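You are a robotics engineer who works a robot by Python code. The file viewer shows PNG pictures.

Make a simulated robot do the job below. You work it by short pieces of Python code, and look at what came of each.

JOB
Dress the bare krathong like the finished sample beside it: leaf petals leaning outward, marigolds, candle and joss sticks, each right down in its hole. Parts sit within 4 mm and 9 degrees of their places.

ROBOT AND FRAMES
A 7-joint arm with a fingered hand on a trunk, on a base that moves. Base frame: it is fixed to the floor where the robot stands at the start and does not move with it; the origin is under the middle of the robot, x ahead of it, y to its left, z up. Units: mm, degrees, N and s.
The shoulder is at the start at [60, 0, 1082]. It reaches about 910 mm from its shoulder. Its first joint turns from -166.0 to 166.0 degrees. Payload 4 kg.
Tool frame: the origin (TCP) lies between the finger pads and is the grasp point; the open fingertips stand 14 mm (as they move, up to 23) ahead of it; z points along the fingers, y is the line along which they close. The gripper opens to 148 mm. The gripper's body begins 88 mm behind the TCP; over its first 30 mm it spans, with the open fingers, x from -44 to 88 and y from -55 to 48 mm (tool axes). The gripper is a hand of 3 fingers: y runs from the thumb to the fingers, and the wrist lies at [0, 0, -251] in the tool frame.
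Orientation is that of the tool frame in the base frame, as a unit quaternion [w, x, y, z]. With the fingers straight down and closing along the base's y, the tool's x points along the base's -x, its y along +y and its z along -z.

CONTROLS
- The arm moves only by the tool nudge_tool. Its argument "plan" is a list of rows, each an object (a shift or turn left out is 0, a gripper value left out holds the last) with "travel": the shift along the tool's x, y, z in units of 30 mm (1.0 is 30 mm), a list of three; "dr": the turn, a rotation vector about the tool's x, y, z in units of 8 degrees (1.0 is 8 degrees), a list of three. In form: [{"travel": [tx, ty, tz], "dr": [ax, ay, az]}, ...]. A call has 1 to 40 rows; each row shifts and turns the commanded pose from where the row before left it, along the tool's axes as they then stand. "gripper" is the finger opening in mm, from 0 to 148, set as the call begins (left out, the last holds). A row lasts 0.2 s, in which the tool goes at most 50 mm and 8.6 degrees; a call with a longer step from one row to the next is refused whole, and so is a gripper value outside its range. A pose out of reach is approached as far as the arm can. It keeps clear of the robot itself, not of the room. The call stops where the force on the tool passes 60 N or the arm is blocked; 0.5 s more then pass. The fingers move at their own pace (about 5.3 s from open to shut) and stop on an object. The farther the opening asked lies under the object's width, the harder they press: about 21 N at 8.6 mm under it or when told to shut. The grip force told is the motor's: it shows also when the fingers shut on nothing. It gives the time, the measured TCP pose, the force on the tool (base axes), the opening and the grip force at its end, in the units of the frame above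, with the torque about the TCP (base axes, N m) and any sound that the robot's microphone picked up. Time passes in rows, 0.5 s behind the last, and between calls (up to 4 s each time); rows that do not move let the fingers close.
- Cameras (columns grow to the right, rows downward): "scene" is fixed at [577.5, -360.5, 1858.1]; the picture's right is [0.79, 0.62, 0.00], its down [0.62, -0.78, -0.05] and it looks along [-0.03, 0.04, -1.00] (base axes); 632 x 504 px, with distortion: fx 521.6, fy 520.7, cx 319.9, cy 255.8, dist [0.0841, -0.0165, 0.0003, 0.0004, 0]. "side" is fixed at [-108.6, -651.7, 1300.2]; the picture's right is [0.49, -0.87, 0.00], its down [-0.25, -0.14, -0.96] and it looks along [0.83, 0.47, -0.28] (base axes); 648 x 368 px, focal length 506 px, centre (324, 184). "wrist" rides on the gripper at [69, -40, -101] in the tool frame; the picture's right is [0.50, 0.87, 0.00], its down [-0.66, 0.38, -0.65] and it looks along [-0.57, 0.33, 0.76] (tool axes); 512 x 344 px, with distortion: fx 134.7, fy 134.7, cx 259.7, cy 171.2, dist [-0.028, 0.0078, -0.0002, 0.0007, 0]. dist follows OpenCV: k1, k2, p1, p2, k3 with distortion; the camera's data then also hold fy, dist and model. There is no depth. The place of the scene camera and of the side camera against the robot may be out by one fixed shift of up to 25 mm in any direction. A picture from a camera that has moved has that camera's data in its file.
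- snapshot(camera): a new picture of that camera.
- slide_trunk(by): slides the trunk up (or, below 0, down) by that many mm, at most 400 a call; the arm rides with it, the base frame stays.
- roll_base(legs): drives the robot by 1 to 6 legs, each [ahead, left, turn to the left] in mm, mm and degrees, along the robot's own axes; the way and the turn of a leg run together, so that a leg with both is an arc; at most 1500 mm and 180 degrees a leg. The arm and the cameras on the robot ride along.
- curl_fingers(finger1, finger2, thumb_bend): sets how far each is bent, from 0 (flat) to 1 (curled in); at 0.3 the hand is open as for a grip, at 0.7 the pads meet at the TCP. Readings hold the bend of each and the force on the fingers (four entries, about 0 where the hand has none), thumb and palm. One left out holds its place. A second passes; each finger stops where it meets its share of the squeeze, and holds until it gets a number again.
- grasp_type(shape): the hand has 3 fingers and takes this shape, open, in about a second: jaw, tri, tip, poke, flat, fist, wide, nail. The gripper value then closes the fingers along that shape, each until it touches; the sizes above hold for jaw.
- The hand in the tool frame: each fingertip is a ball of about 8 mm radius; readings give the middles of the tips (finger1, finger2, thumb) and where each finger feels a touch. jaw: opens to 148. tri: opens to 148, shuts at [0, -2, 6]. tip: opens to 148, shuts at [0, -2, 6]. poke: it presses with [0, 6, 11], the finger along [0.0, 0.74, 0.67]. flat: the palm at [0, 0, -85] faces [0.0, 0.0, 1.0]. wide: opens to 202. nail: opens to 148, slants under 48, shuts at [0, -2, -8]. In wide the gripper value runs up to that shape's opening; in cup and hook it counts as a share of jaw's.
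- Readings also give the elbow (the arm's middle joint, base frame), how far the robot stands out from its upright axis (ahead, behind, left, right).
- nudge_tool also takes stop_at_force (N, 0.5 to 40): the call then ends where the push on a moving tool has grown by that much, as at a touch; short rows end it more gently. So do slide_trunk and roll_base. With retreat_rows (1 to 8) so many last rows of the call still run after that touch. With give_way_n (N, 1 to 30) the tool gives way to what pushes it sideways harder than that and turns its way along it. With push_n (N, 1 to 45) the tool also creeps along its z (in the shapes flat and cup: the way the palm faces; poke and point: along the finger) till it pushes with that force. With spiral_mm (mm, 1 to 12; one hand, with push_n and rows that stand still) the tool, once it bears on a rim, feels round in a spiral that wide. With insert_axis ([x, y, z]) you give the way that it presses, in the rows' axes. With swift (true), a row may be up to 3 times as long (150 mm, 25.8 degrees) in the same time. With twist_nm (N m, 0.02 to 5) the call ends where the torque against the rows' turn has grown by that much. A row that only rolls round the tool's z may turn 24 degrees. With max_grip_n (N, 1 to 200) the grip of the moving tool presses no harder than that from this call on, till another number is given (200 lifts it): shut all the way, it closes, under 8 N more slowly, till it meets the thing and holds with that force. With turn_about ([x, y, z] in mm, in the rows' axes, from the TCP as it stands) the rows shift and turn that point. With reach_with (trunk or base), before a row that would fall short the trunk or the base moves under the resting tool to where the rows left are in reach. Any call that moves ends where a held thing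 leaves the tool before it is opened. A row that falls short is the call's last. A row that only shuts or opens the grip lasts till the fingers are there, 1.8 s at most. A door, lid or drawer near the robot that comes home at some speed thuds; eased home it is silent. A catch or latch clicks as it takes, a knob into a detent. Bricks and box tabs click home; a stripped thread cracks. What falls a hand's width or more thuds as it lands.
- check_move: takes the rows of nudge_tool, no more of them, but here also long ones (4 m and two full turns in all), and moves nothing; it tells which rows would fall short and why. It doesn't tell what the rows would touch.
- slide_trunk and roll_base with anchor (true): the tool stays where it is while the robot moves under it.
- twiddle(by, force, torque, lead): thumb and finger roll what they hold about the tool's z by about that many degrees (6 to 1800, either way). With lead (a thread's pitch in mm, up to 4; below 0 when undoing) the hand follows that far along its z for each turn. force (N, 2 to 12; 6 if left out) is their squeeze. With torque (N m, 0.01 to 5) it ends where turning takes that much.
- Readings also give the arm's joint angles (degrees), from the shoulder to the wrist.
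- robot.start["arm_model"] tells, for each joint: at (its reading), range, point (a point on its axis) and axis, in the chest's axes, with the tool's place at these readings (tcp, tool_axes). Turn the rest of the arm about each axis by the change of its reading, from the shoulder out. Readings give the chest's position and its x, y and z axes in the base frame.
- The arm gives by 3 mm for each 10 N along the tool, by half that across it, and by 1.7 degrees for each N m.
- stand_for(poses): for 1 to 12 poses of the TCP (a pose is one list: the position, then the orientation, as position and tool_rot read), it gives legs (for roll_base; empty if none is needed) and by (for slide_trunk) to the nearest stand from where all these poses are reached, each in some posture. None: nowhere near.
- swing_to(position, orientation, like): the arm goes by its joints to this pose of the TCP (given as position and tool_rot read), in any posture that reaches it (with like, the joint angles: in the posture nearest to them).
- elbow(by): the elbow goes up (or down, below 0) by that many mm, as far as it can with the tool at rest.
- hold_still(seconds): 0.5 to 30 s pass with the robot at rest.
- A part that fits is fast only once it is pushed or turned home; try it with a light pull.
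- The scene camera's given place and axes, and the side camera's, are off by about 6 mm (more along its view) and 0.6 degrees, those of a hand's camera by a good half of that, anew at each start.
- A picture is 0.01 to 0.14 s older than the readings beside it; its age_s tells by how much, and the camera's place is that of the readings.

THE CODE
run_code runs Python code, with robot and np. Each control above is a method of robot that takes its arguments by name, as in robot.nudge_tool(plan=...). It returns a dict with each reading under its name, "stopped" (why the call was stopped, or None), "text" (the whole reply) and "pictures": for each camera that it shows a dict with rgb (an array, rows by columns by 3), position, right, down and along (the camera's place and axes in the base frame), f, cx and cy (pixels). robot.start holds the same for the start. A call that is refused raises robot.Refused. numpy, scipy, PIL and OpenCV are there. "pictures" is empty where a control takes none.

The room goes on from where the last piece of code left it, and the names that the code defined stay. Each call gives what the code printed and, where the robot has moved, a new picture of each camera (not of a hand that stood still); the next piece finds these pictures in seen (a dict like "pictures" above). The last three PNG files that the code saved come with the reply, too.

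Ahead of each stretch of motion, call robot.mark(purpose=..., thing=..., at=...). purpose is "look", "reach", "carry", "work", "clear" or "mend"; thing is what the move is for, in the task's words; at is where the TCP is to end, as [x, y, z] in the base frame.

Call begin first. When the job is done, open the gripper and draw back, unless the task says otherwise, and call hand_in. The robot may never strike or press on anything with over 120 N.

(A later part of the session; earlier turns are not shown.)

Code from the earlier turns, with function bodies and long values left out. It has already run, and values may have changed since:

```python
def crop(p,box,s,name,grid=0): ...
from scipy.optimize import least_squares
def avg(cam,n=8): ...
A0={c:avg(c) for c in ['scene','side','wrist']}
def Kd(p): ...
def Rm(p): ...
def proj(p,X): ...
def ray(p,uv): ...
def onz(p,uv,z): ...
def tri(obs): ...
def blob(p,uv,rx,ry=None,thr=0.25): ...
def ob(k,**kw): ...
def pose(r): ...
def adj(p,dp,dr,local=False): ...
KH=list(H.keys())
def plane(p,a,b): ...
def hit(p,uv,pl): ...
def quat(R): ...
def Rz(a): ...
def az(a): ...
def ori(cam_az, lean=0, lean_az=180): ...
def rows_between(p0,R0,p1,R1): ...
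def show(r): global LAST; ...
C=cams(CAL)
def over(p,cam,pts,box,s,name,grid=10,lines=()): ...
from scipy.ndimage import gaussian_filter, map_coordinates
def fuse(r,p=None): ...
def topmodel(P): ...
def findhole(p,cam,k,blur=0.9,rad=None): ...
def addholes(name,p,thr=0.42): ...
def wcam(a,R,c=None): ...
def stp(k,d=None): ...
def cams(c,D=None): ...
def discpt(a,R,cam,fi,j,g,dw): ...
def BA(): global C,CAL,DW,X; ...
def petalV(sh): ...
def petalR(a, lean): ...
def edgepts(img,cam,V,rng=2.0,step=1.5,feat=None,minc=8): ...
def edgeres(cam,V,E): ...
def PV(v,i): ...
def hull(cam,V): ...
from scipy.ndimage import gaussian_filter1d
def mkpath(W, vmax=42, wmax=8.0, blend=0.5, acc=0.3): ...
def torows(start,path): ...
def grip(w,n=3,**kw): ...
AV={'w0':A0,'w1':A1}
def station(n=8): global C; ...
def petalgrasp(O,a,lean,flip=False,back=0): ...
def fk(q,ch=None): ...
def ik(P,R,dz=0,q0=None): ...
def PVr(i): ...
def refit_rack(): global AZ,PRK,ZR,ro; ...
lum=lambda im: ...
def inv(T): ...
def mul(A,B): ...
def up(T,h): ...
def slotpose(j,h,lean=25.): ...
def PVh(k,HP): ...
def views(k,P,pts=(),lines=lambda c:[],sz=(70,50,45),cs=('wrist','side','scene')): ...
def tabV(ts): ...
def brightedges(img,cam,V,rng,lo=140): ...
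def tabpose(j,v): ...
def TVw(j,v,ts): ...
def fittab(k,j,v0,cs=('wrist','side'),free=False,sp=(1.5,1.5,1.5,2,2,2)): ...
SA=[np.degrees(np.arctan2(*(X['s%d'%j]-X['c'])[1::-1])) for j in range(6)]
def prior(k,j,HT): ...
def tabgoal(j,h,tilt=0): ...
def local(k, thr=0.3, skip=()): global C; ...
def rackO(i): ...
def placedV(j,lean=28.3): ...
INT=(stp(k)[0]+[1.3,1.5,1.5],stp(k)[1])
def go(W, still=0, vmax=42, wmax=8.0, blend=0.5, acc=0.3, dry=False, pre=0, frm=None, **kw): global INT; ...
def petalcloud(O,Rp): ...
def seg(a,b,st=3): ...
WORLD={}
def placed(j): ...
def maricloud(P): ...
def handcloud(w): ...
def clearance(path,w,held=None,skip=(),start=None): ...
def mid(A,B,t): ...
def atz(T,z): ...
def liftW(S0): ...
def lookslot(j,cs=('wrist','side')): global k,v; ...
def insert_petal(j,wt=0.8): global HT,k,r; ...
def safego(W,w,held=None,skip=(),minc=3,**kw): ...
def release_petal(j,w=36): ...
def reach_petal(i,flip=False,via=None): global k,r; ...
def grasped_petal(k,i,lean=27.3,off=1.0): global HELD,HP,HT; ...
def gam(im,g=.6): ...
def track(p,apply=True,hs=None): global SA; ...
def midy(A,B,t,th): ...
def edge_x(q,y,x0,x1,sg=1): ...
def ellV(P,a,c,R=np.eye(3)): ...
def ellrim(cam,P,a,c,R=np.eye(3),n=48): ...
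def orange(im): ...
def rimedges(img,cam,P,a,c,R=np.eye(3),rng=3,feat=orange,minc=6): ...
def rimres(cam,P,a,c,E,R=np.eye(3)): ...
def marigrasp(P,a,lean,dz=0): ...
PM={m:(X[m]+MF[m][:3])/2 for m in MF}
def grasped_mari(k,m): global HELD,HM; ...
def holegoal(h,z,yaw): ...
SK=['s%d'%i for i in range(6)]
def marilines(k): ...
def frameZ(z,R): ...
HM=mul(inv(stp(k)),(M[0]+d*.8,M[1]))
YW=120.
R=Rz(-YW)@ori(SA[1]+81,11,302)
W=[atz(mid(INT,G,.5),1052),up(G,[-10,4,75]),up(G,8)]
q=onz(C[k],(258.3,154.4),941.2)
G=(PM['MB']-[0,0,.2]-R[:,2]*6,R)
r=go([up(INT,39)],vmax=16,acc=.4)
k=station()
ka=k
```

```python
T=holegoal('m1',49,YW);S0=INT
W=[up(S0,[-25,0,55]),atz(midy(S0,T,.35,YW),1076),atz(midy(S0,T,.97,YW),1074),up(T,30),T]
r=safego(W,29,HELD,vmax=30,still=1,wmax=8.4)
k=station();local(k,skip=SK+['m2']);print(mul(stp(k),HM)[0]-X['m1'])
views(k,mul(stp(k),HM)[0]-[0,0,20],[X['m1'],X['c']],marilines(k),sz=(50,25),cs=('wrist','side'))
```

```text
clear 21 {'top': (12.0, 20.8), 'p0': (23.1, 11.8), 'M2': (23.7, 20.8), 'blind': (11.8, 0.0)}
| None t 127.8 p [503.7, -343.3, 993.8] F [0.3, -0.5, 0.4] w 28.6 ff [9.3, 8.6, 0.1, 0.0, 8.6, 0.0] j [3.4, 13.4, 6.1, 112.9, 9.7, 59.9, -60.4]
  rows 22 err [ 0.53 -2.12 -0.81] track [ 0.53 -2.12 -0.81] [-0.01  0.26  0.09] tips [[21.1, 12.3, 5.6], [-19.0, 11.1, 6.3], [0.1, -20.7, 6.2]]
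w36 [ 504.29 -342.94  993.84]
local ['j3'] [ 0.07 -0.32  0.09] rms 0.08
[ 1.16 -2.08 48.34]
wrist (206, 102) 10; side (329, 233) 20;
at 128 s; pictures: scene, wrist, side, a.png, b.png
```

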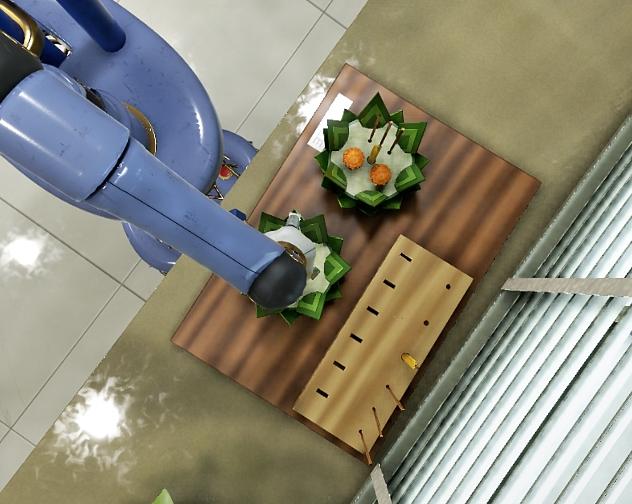

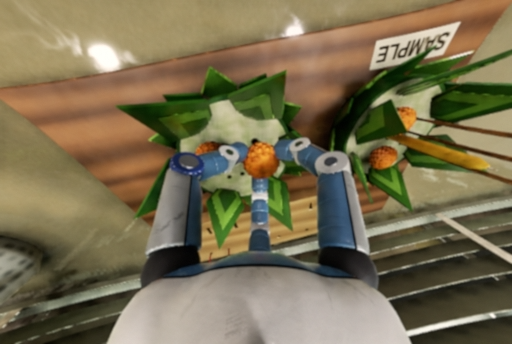

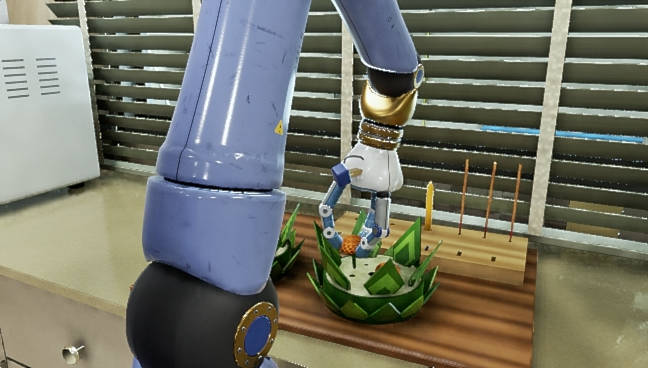

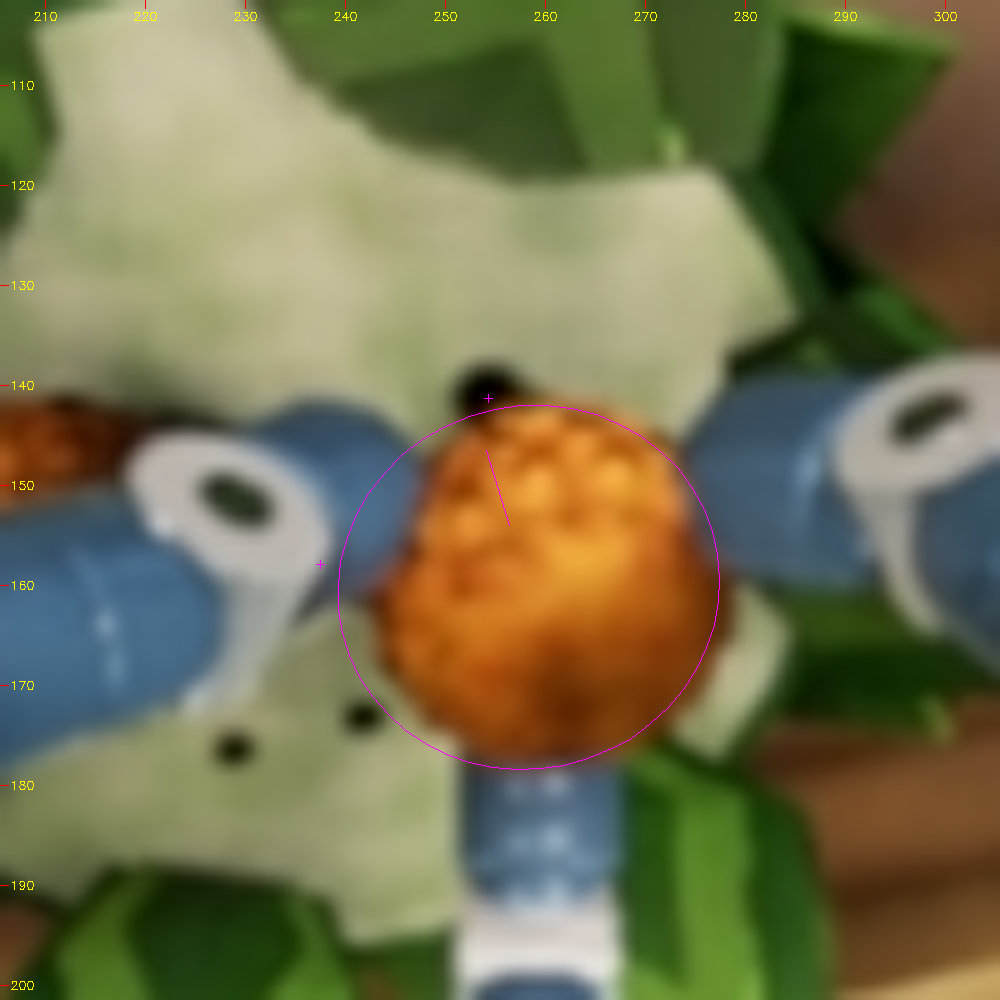

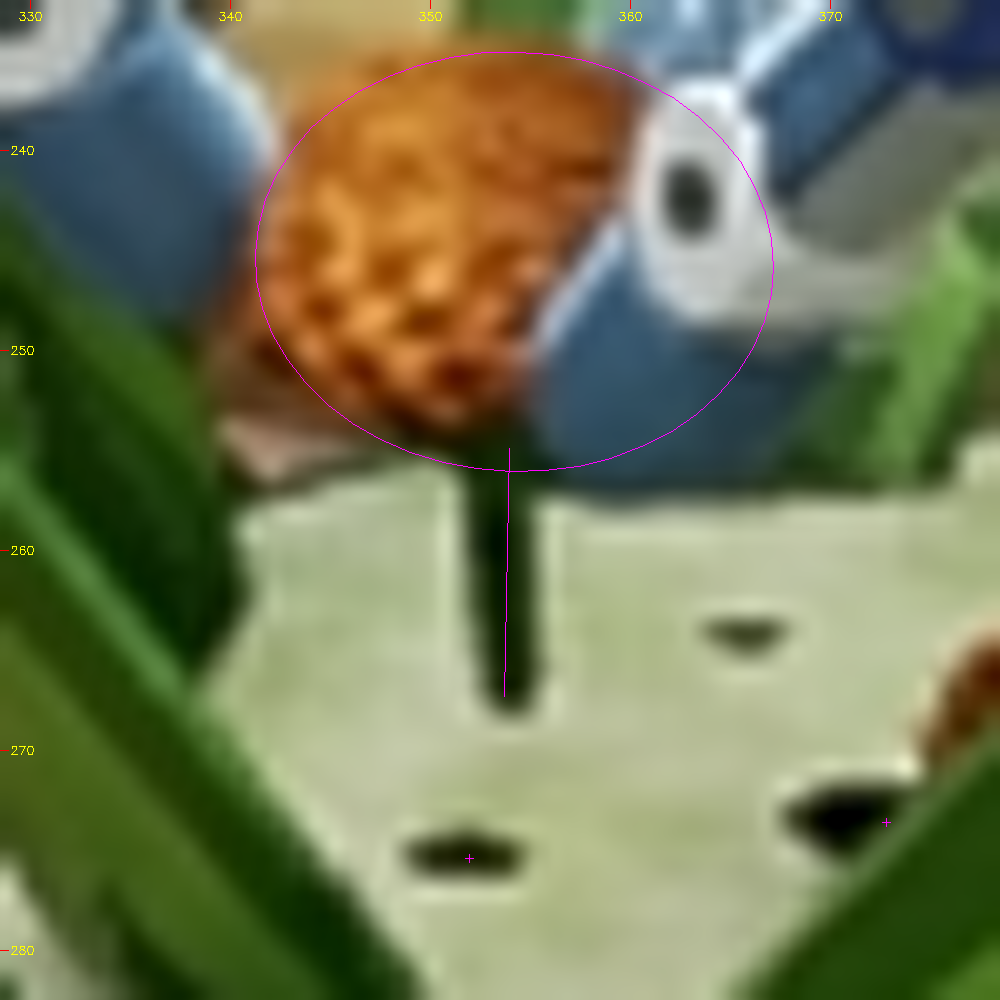

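```python
def inhand(cam,k):
    a,R=stp(k);q=dict(cam);q['position']=(cam['position']-a)@R
    for n in ('right','down','along'): q[n]=cam[n]@R
    return q
ca,cb=inhand(C['side'],ka),inhand(C['side'],k)
tip,e_=tri([(ca,(392.2,215.2)),(cb,(354.0,268.0))])
ax=np.cross(plane(ca,(392.2,215.2),(392.8,205.5))[0],plane(cb,(354.0,268),(353.4,257))[0]);ax/=np.linalg.norm(ax);ax*=-np.sign(ax[2])
a,R=stp(k);print('tip',a+R@tip-X['m1'],e_,'axis',R@ax,'centre in hand',tip+ax*37,HM[0])
print(proj(C[k],a+R@(tip+ax*37)))
```

```text
tip [ 1.29 -2.95 11.45] [0.83 0.83] axis [-0.04  0.06  1.  ] centre in hand [ 1.49 -0.01  6.88] [-0.25 -0.36  6.57]
[[259.68 159.56]]
at 128 s; pictures: none, as the robot has not moved
```

```python
Rh=frameZ((ax+HM[1][:,2])/2,HM[1]);HM=(tip+ax*5+Rh[:,2]*32,Rh)
r=safego([holegoal('m1',42,YW),holegoal('m1',12.5,YW)],29,None,skip=('top',),minc=2,frm=stp(k),vmax=4.5,stop_at_force=4,acc=.5,blend=.3)
k=station();local(k,skip=SK+['m2','m1']);print(mul(stp(k),HM)[0]-X['m1'])
views(k,mul(stp(k),HM)[0],[X[h] for h in KH[:6]],marilines(k),sz=(60,35),cs=('wrist','side'))
```

```text
clear 10 {'p3': (18.5, 9.8), 'p2': (10.9, 9.8), 'p1': (6.9, 9.8), 'M2': (2.7, 9.8)}
| None t 130.1 p [502.4, -342.0, 960.8] F [0.2, 0.6, 2.1] w 29.0 ff [10.1, 9.0, 0.0, 0.1, 9.3, 0.0] j [4.3, 16.8, 6.4, 115.3, 11.5, 55.0, -63.1]
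  rows 10 err [-1.54 -0.29  2.84] track [-0.53 -2.06  2.3 ] [ 0.01 -0.42  0.11] tips [[21.1, 12.3, 5.6], [-19.0, 11.1, 6.3], [0.1, -20.7, 6.2]]
w37 [ 503.08 -342.38  961.08]
[-0.8  -0.67 15.61]
wrist (199, 100) 8; side (317, 231) 14;
at 130 s; pictures: scene, wrist, side, a.png, b.png
```

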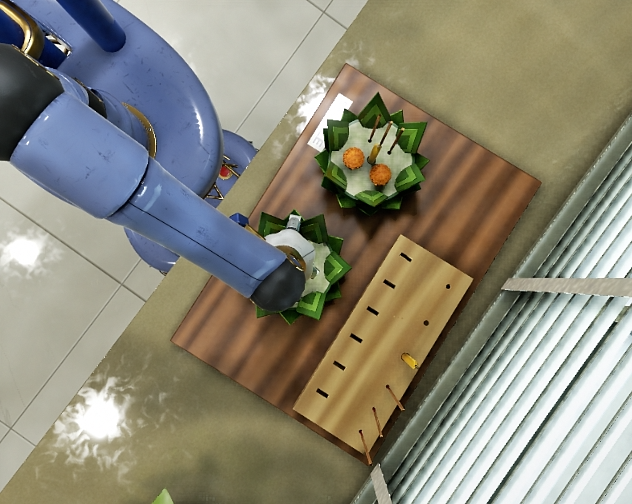

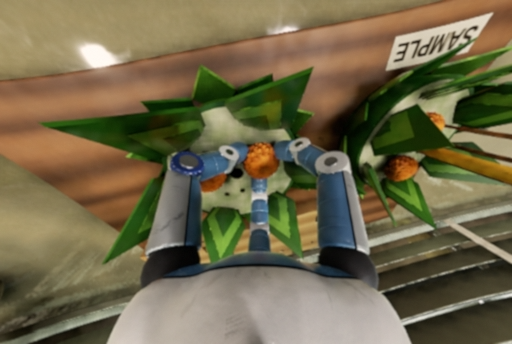

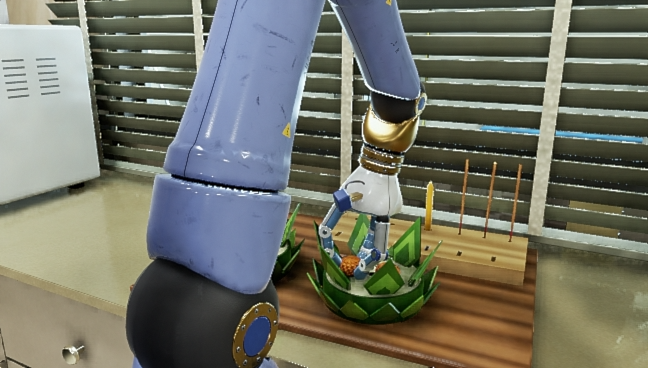

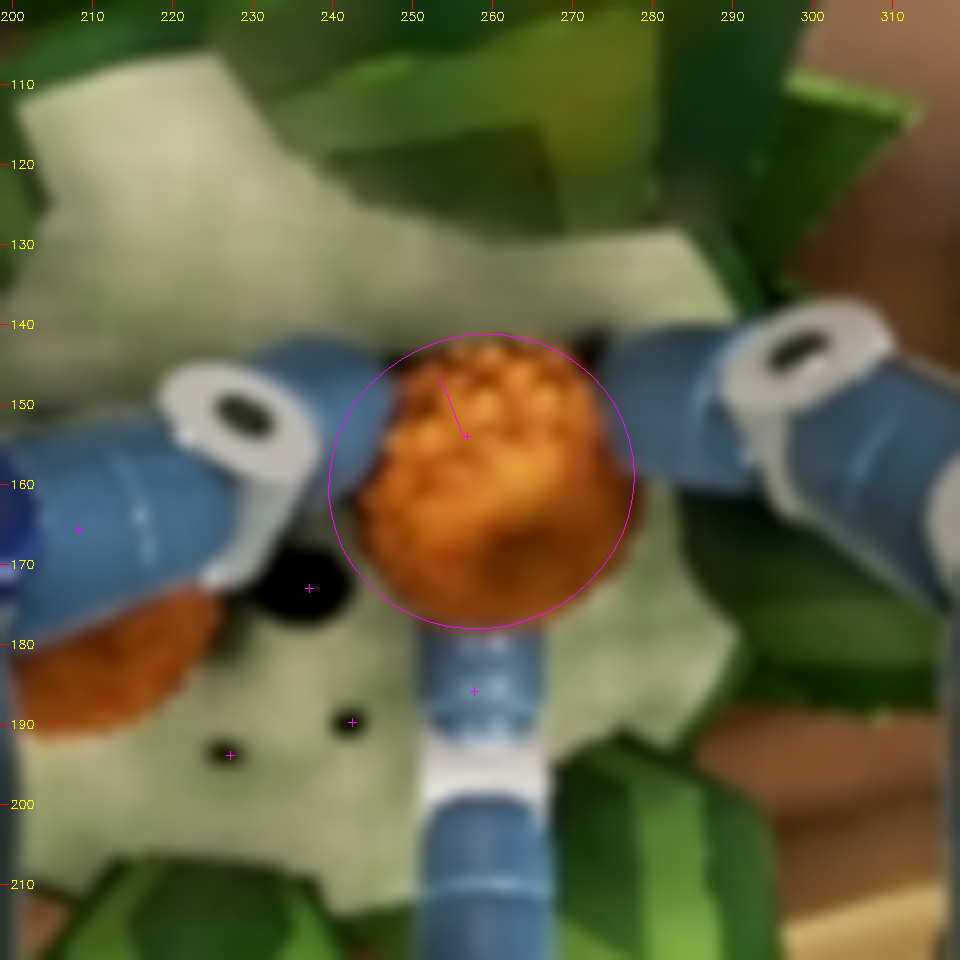

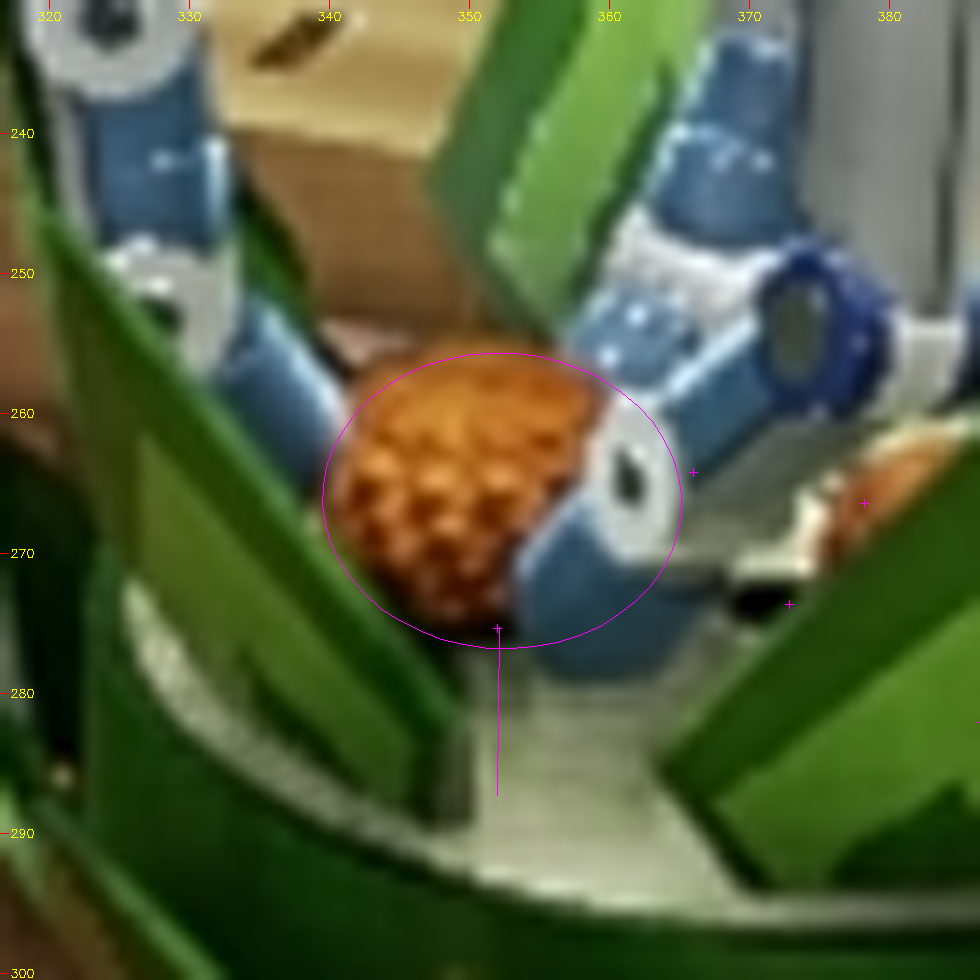

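```python
WORLD['M1']=maricloud(X['m1']+[0,0,15.4])
def rodpts(img,cam,A,B,dia,rng=3,t0=0.,t1=1.,minw=2.4,minc=5):
    out=[];U=proj(cam,[A,B]);L=np.linalg.norm(U[1]-U[0]);F=img.astype(float)
    F=np.dstack([lum(F),.8*(F[...,0]-F[...,1]),.5*(F[...,0]-F[...,2])])
    for t in np.linspace(t0,t1,int(np.clip(L*(t1-t0)/2,3,40))):
        P=A+t*(B-A);u,u2=proj(cam,[P,P+.01*(B-A)]);d=(u2-u)/np.linalg.norm(u2-u);n=np.array([d[1],-d[0]])
        if not(8<u[0]<img.shape[1]-8 and 8<u[1]<img.shape[0]-8) or (P-cam['position'])@cam['along']<10: continue
        s=np.cross(B-A,P-cam['position']);s*=dia/2/np.linalg.norm(s);e=proj(cam,[P-s,P+s]);w=np.hypot(abs((e[1]-e[0])@n),minw*.6);w=max(w,minw)
        ss=np.arange(-rng-w/2-1,rng+w/2+1.01,.1);V=np.mean([[map_coordinates(F[...,c],[u[1]+ss*n[1]+j*d[1],u[0]+ss*n[0]+j*d[0]],order=1) for c in range(3)] for j in (-1,0,1)],0)
        g=np.linalg.norm(gaussian_filter1d(V,5,axis=1,order=1),axis=0)*10
        o=np.arange(-rng,rng+.01,.05);sco=np.sqrt(np.interp(o-w/2,ss,g)*np.interp(o+w/2,ss,g));m=sco.argmax()
        if sco[m]<minc or m in(0,len(o)-1): continue
        if np.interp(o[m],ss,V[1])<6: continue
        out.append((t,n,u+o[m]*n))
    return out
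def rodres(cam,A,B,E):
    if not E: return np.zeros(0)
    t,n,q=[np.array(z) for z in zip(*E)];return ((proj(cam,A+t[:,None]*(B-A))-q)*n).sum(1)
def fitrod(VS,A,B,dia,t0=.05,t1=.9,sp=3,rngs=(3,2,1.5),verbose=True):
    x=np.zeros(4);ab=lambda x:(A+[x[0],x[1],0],B+[x[2],x[3],0])
    for rng in rngs:
        E=[rodpts(v_[0],v_[1],*ab(x),dia,rng,*(v_[2] if len(v_)>2 else (t0,t1))) for v_ in VS]
        x=least_squares(lambda x:np.concatenate([rodres(v_[1],*ab(x),e)/.4 for v_,e in zip(VS,E)]+[x/sp]),x,loss='cauchy').x
    if verbose: print('rod',x,[(len(e),round(float(np.median(rodres(v_[1],*ab(x),e))),2),round(float(rodres(v_[1],*ab(x),e).std()),2)) if e else 0 for v_,e in zip(VS,E)])
    return ab(x)
VS=[(A0['scene']['rgb'],C['scene']),(A0['side']['rgb'],C['side'])]+[(AV[q]['wrist']['rgb'],C[q]) for q in ('w9','w13','w17','w21','w28','w29','w34')]
ROD={'candle':fitrod(VS,X['ch'],X['ct'],12.5,.05,.85)}
for i in range(3): ROD['k%d'%i]=fitrod(VS,X['kh%d'%i],X['kt%d'%i],5)
for n,(A,B) in ROD.items(): print(n,A,B);WORLD[n]=(seg(A,B),7 if n=='candle' else 3)
def rodgrasp(n,below,cam,lean,laz):
    A,B=ROD[n];u=(B-A)/np.linalg.norm(B-A);R=ori(cam,lean,laz);return B-u*below-R[:,2]*5.5,R
for n,b,cam,lean,laz in (('candle',26,130,4,180),('k0',25,125,6,178),('k1',25,125,7,174),('k2',25,125,9,170),('k2',35,125,8,170)):
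    T=rodgrasp(n,b,cam,lean,laz);print(n,ik(*up(T,26),72),ik(*up(T,[-8,0,b+20]),72)[1],end=' ');clearance([T],32,start=up(T,50),skip=[n,'candle']+['k%d'%i for i in range(3) if 'k%d'%i<n])
```

```text
rod [2.26 0.62 0.7  0.34] [(5, 0.34, 0.16), (18, 0.34, 0.19), (18, -0.21, 0.47), (18, -0.21, 0.53), (21, -0.12, 0.54), (21, -0.18, 0.42), (39, -0.28, 0.3), (40, 0.81, 0.35), (29, -0.37, 0.36)]
rod [ 2.66  0.92  2.41 -0.67] [(11, 0.85, 0.27), (31, 0.21, 0.23), (17, -0.12, 0.38), (10, -0.05, 0.19), (20, 0.06, 0.47), (15, -0.34, 0.56), (26, -0.06, 0.46), (16, 1.07, 0.71), (6, -0.29, 0.48)]
rod [ 2.31 -0.02  1.78 -0.71] [(10, 0.37, 0.3), (32, 0.19, 0.22), (25, -0.21, 0.3), (12, 0.36, 0.27), (24, -0.08, 0.41), 0, (17, -0.32, 0.39), (15, 0.81, 0.44), 0]
rod [ 3.74  0.05  0.6  -0.89] [(11, 0.7, 0.42), (29, -0.02, 0.24), 0, (26, -0.07, 0.53), 0, 0, (9, -0.37, 0.29), (7, 1.24, 0.41), 0]
candle [ 777.19 -365.25  925.79] [ 776.66 -364.59 1018.94]
k0 [ 784.99 -424.28  925.81] [ 789.51 -427.16 1068.76]
k1 [ 789.33 -469.94  925.88] [ 787.23 -474.99 1069.68]
k2 [ 796.38 -514.76  925.86] [ 797.34 -516.75 1068.79]
candle (array([-3., 57.,  0., 46., -0., 74., -7.]), 636) 633 clear 1 {'k0': (14.3, 0.2), 'blind': (16.8, 0.0)}
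k0 (array([ 3., 57., -0., 36.,  0., 81., -8.]), 650) 648 clear 1 {'k1': (14.0, 0.8), 'blind': (11.8, 0.0)}
k1 (array([  7.,  56.,   0.,  37.,   0.,  79., -12.]), 649) 647 clear 1 {'k2': (1.4, 0.8), 'blind': (17.2, 0.0)}
k2 (array([ 10.,  60.,  -0.,  32.,   0.,  80., -15.]), 655) 652 clear 1 {'blind': (13.5, 0.0)}
k2 (array([ 10.,  61.,  -0.,  30.,   0.,  81., -15.]), 657) 657 clear 1 {'blind': (11.6, 0.0)}
at 130 s; pictures: none, as the robot has not moved
```

```python
robot.mark(purpose='clear',thing='marigold',at=(INT[0]+[0,0,71]).tolist())
r=grip(39,n=2)
r=show(robot.slide_trunk(by=71));print(r['trunk travel left (down, up)'],r['chest position'],pose(r)[0]-INT[0])
INT=((up(INT,71)[0]+pose(r)[0])/2,INT[1])
G=rodgrasp('candle',26,135,4,180)
robot.mark(purpose='reach',thing='candle',at=G[0].tolist())
W=[atz(mid(INT,G,.06),1062),up(G,[-5,0,68]),up(G,24)]
r=safego(W,34,minc=3,vmax=32,blend=.4,gripper=34)
k=station();print(stp(k)[0]-up(G,24)[0])
views(k,ROD['candle'][1]-[0,0,30],[],lambda c:[np.array(v_) for v_ in ROD.values()],sz=(70,50),cs=('wrist','side'))
```

```text
| None t 131.4 p [502.3, -342.1, 960.4] F [0.2, -1.1, -0.5] w 38.6 ff [0.1, 0.1, 0.0, 0.0, 0.1, 0.1] j [4.3, 16.8, 6.4, 115.3, 11.5, 54.9, -63.0]
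  tips [[23.7, 14.4, 5.8], [-24.2, 14.0, 6.3], [0.3, -26.9, 6.1]]
| None t 132.8 p [502.3, -340.4, 1030.2] F [-0.3, 0.5, -0.2] w 38.6 ff [0.0, 0.1, 0.0, 0.0, 0.0, 0.0] j [3.0, 16.8, 4.9, 115.3, 12.0, 55.0, -63.5]
[-588.0, 2.0] [75.6, -398.0, 1153.6] [-0.55 -0.15 71.35]
clear 13 {'k0': (18.4, 12.0), 'candle': (9.8, 12.5), 'blind': (16.8, 12.8)}
| None t 135.9 p [776.4, -365.2, 1023.4] F [0.1, 0.2, -0.7] w 34.9 ff [0.0, 0.1, 0.0, 0.0, 0.0, 0.0] j [-5.7, 57.0, -6.7, 45.4, 5.4, 74.1, -14.1]
  rows 13 err [-0.03 -0.42  0.97] track [-0.03 -0.42  0.97] [-0.16  0.22  0.04] tips [[20.9, 10.9, 5.6], [-22.4, 13.2, 5.6], [0.0, -24.5, 6.7]]
w38 [ 777.15 -365.85 1023.12]
[ 0.72 -1.08  0.69]
wrist (188, 74) 7; side (379, 147) 10;
at 136 s; pictures: scene, wrist, side, a.png, b.png
```

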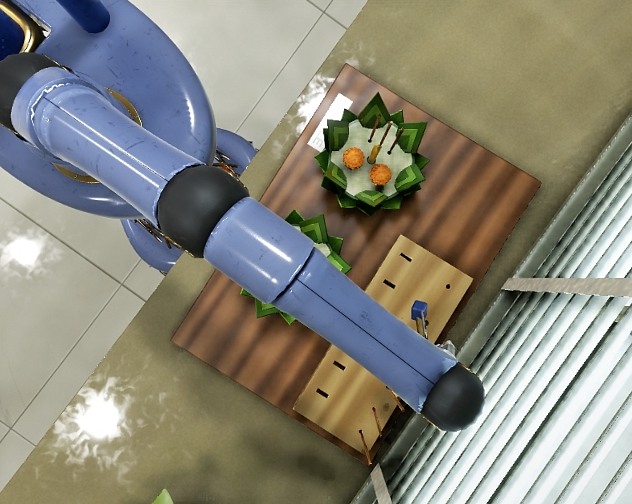

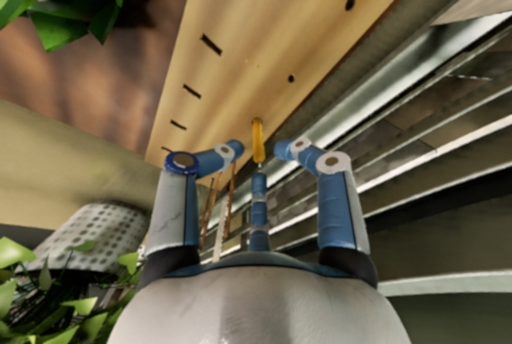

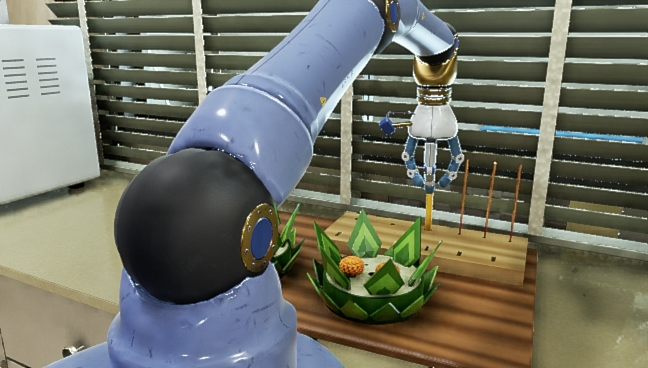

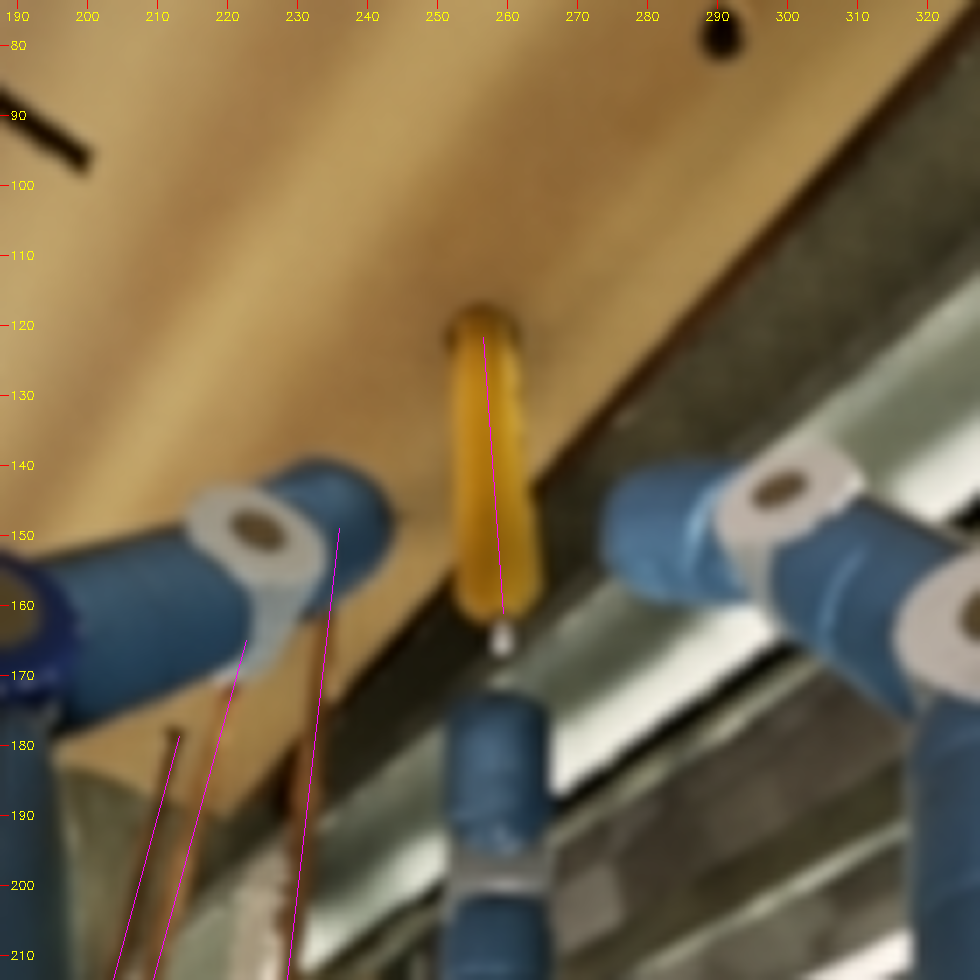

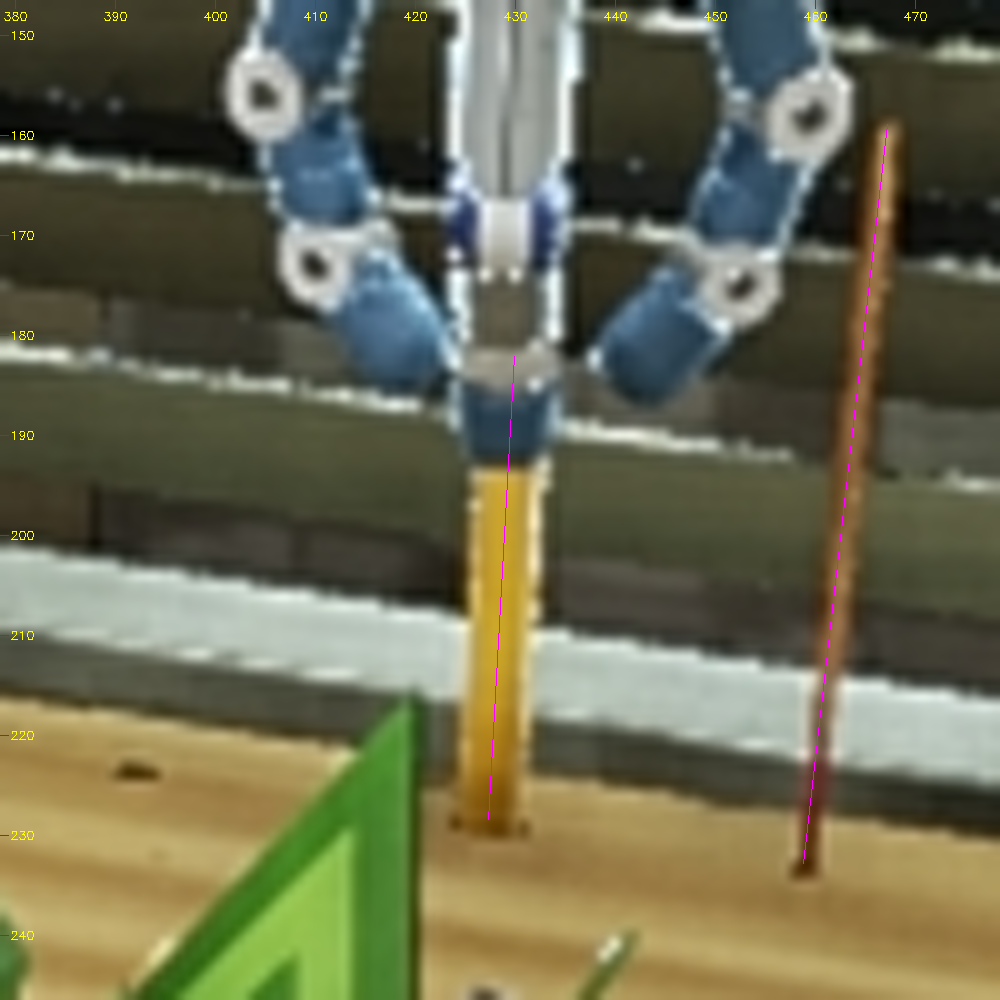

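```python
G=up(G,[-.3,-.3,0])
r=go([G],frm=stp(k),vmax=12,acc=.5)
r=grip(0,n=4,max_grip_n=12)
k=station();print(stp(k)[0]-G[0],r.get('touch'))
A,B=ROD['candle']
A2,B2=fitrod([(AV[k]['wrist']['rgb'],C[k],(.05,.5)),(AV[k]['side']['rgb'],C['side'],(.05,.5))],A,B,12.5,sp=1)
views(k,ROD['candle'][1]-[0,0,30],[],lambda c:[np.array([A2,B2])],sz=(50,40),cs=('wrist','side'))
```

```text
| None t 137.2 p [774.0, -366.2, 997.1] F [-1.1, -0.7, 0.2] w 34.9 ff [0.0, 0.0, 0.0, 0.0, 0.1, 0.0] j [-5.6, 56.9, -6.4, 50.2, 5.6, 69.0, -14.5]
  rows 4 err [-2.13 -1.12 -1.33] track [-1.48 -2.21 -0.78] [-0.09 -0.06 -0.08] tips [[20.9, 10.9, 5.6], [-22.4, 13.2, 5.6], [0.0, -24.5, 6.7]]
| None t 139.3 p [774.0, -366.2, 997.2] F [0.7, -0.5, -1.0] w 7.3 ff [11.2, 10.7, 0.0, 0.0, 11.1, 0.0] j [-5.6, 56.9, -6.4, 50.2, 5.6, 69.0, -14.5]
  tips [[10.1, 6.0, 6.1], [-10.0, 6.0, 5.7], [0.6, -11.2, 5.5]]
w39 [ 774.72 -366.79  997.26]
[-1.41 -1.72 -1.17] [[6.4, 3.2, 5.9], [-5.2, 3.2, 6.5], [0.6, -5.6, 6.6]]
rod [-1.62 -0.57 -0.37 -2.08] [(11, -0.0, 0.45), (10, 0.06, 0.26)]
wrist (211, 109) 10; side (389, 157) 12;
at 139 s; pictures: scene, wrist, side, a.png, b.png
```

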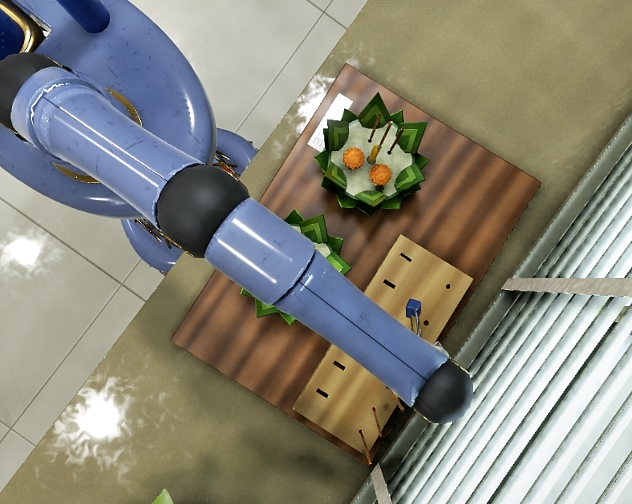

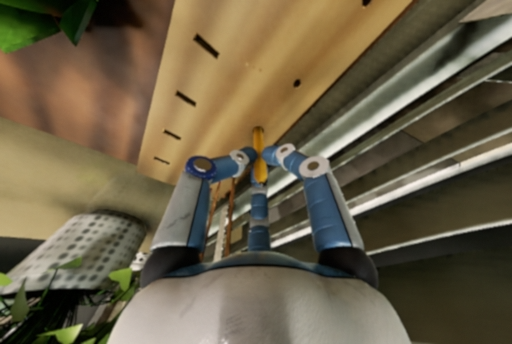

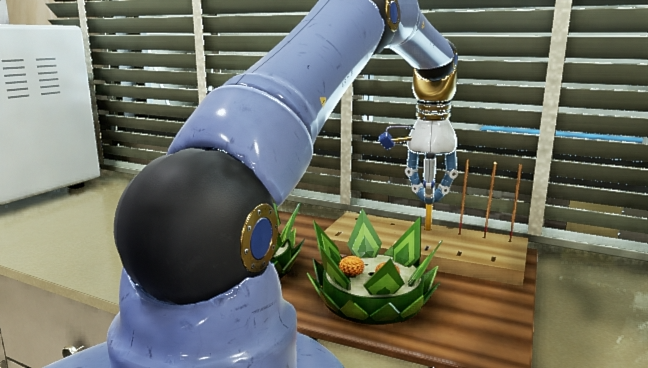

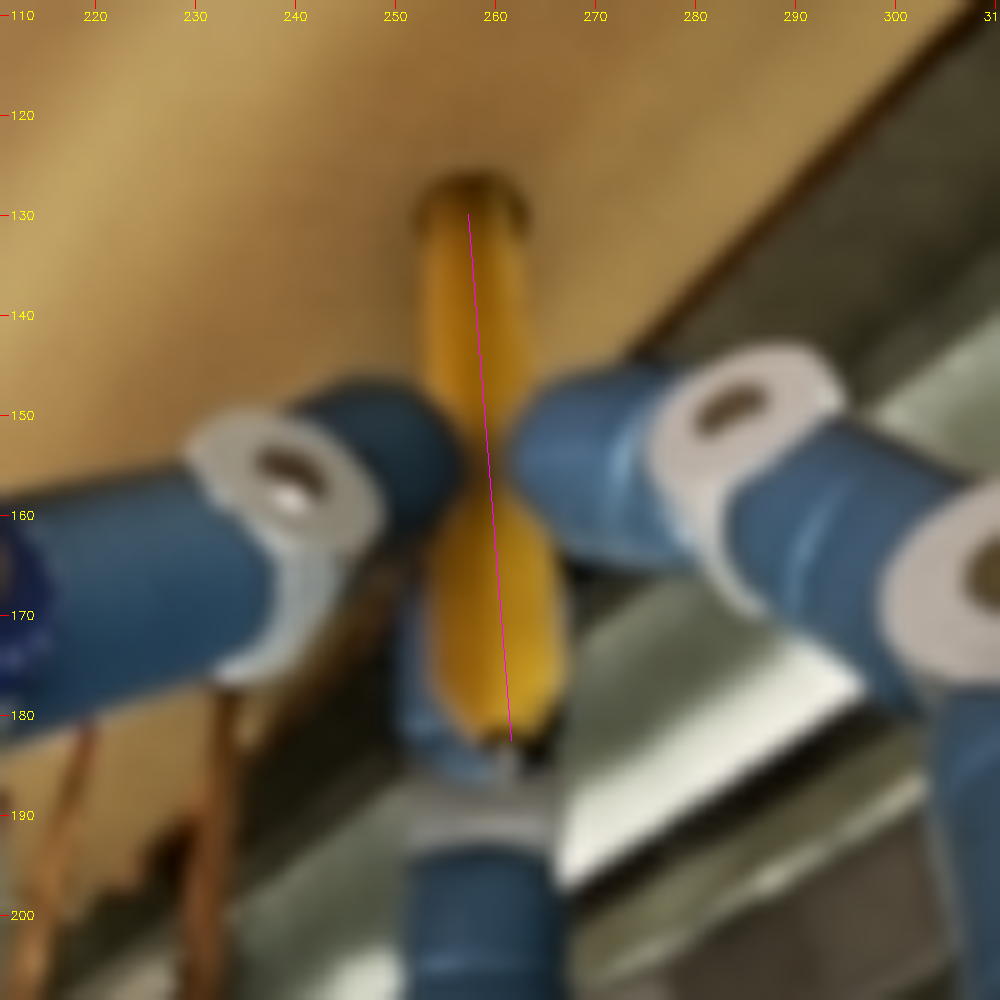

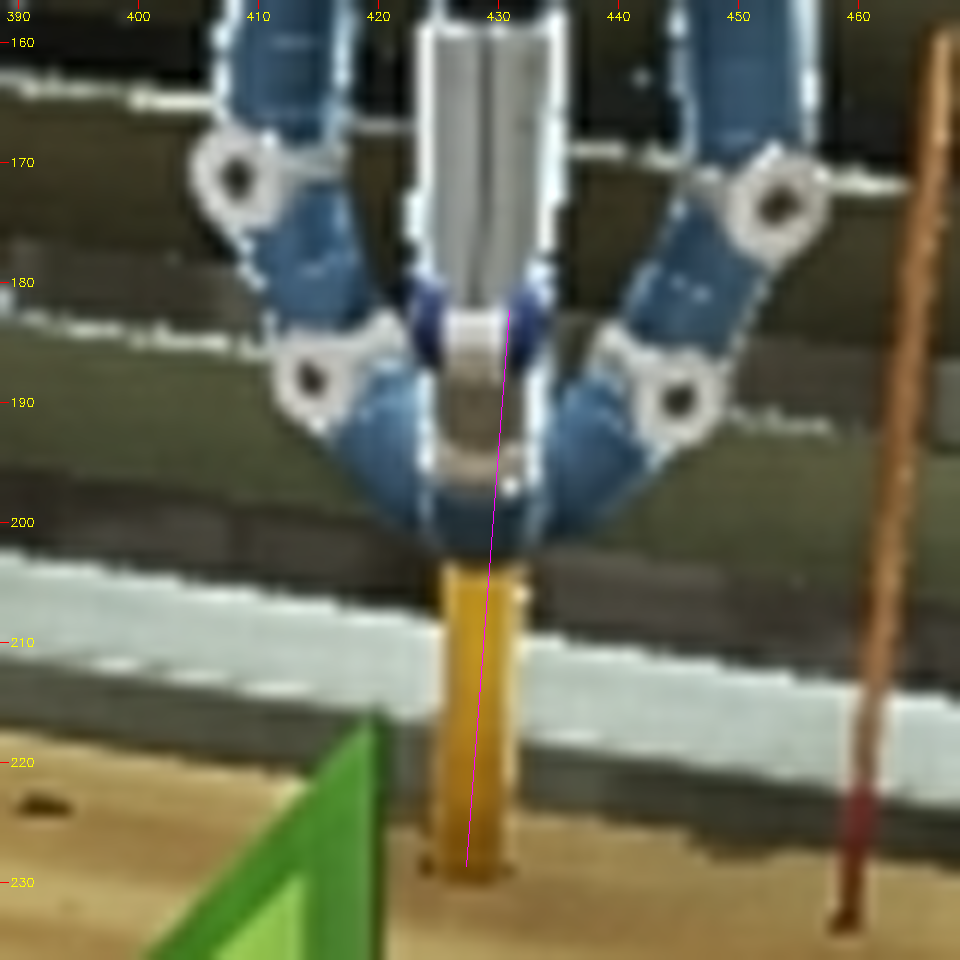

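```python
def grasped_rod(k,n,A,rad):
    global HR,HELD,GL
    a,R=stp(k);Ah=(A-a)@R;g=np.array([0,0,6.]);GL=np.linalg.norm(g-Ah)
    HR=(Ah,frameZ(g-Ah,R.T));WORLD.pop(n,None)
    HELD=(seg(Ah-HR[1][:,2]*(22-rad),g+HR[1][:,2]*25),rad)
def rodgoal(h,z,yaw): return mul((X[h]+[0,0,z],Rz(yaw)),inv(HR))
grasped_rod(k,'candle',A2,6.5);YW=0
T=rodgoal('c',46,YW);S0=INT
W=[up(S0,45),atz(mid(S0,T,.3),1112),atz(mid(S0,T,.95),1112),T]
robot.mark(purpose='carry',thing='candle',at=rodgoal('c',0,YW)[0].tolist())
r=safego(W,9,HELD,vmax=26,still=1)
k=station();local(k,skip=SK+['m1','m2'])
def rodline(k,lo=-22,hi=None):
    M=mul(stp(k),HR);return np.array([M[0]+M[1][:,2]*lo,M[0]+M[1][:,2]*(GL+26 if hi is None else hi)])
print(rodline(k)-X['c'])
views(k,rodline(k)[0]+[0,0,25],[X[h] for h in KH[:6]],lambda c:[rodline(k)],sz=(55,45),cs=('wrist','side'))
```

```text
clear 17 {'k0': (19.0, 2.2), 'top': (24.0, 16.8), 'M2': (10.2, 16.8), 'M1': (10.3, 16.8), 'blind': (18.7, 0.0)}
| None t 143.3 p [522.0, -365.1, 1056.6] F [0.2, 0.3, 0.4] w 7.4 ff [11.2, 11.0, 0.0, 0.1, 11.4, 0.0] j [-11.7, 10.4, -6.6, 117.8, -0.2, 48.2, -9.7]
  rows 18 err [-0.98 -0.03 -0.01] track [-0.98 -0.03 -0.01] [-0.28 -0.01  0.11] tips [[10.1, 6.0, 6.1], [-10.2, 5.4, 5.6], [0.6, -11.2, 5.5]]
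w40 [ 522.74 -365.8  1056.57]
local ['j1', 'j2'] [ 0.06  0.08 -0.02] rms 0.09
[[ -0.19  -1.11  23.94]
 [ -0.18  -0.55 137.43]]
wrist (202, 76) 9; side (329, 199) 11;
at 143 s; pictures: scene, wrist, side, a.png, b.png
```

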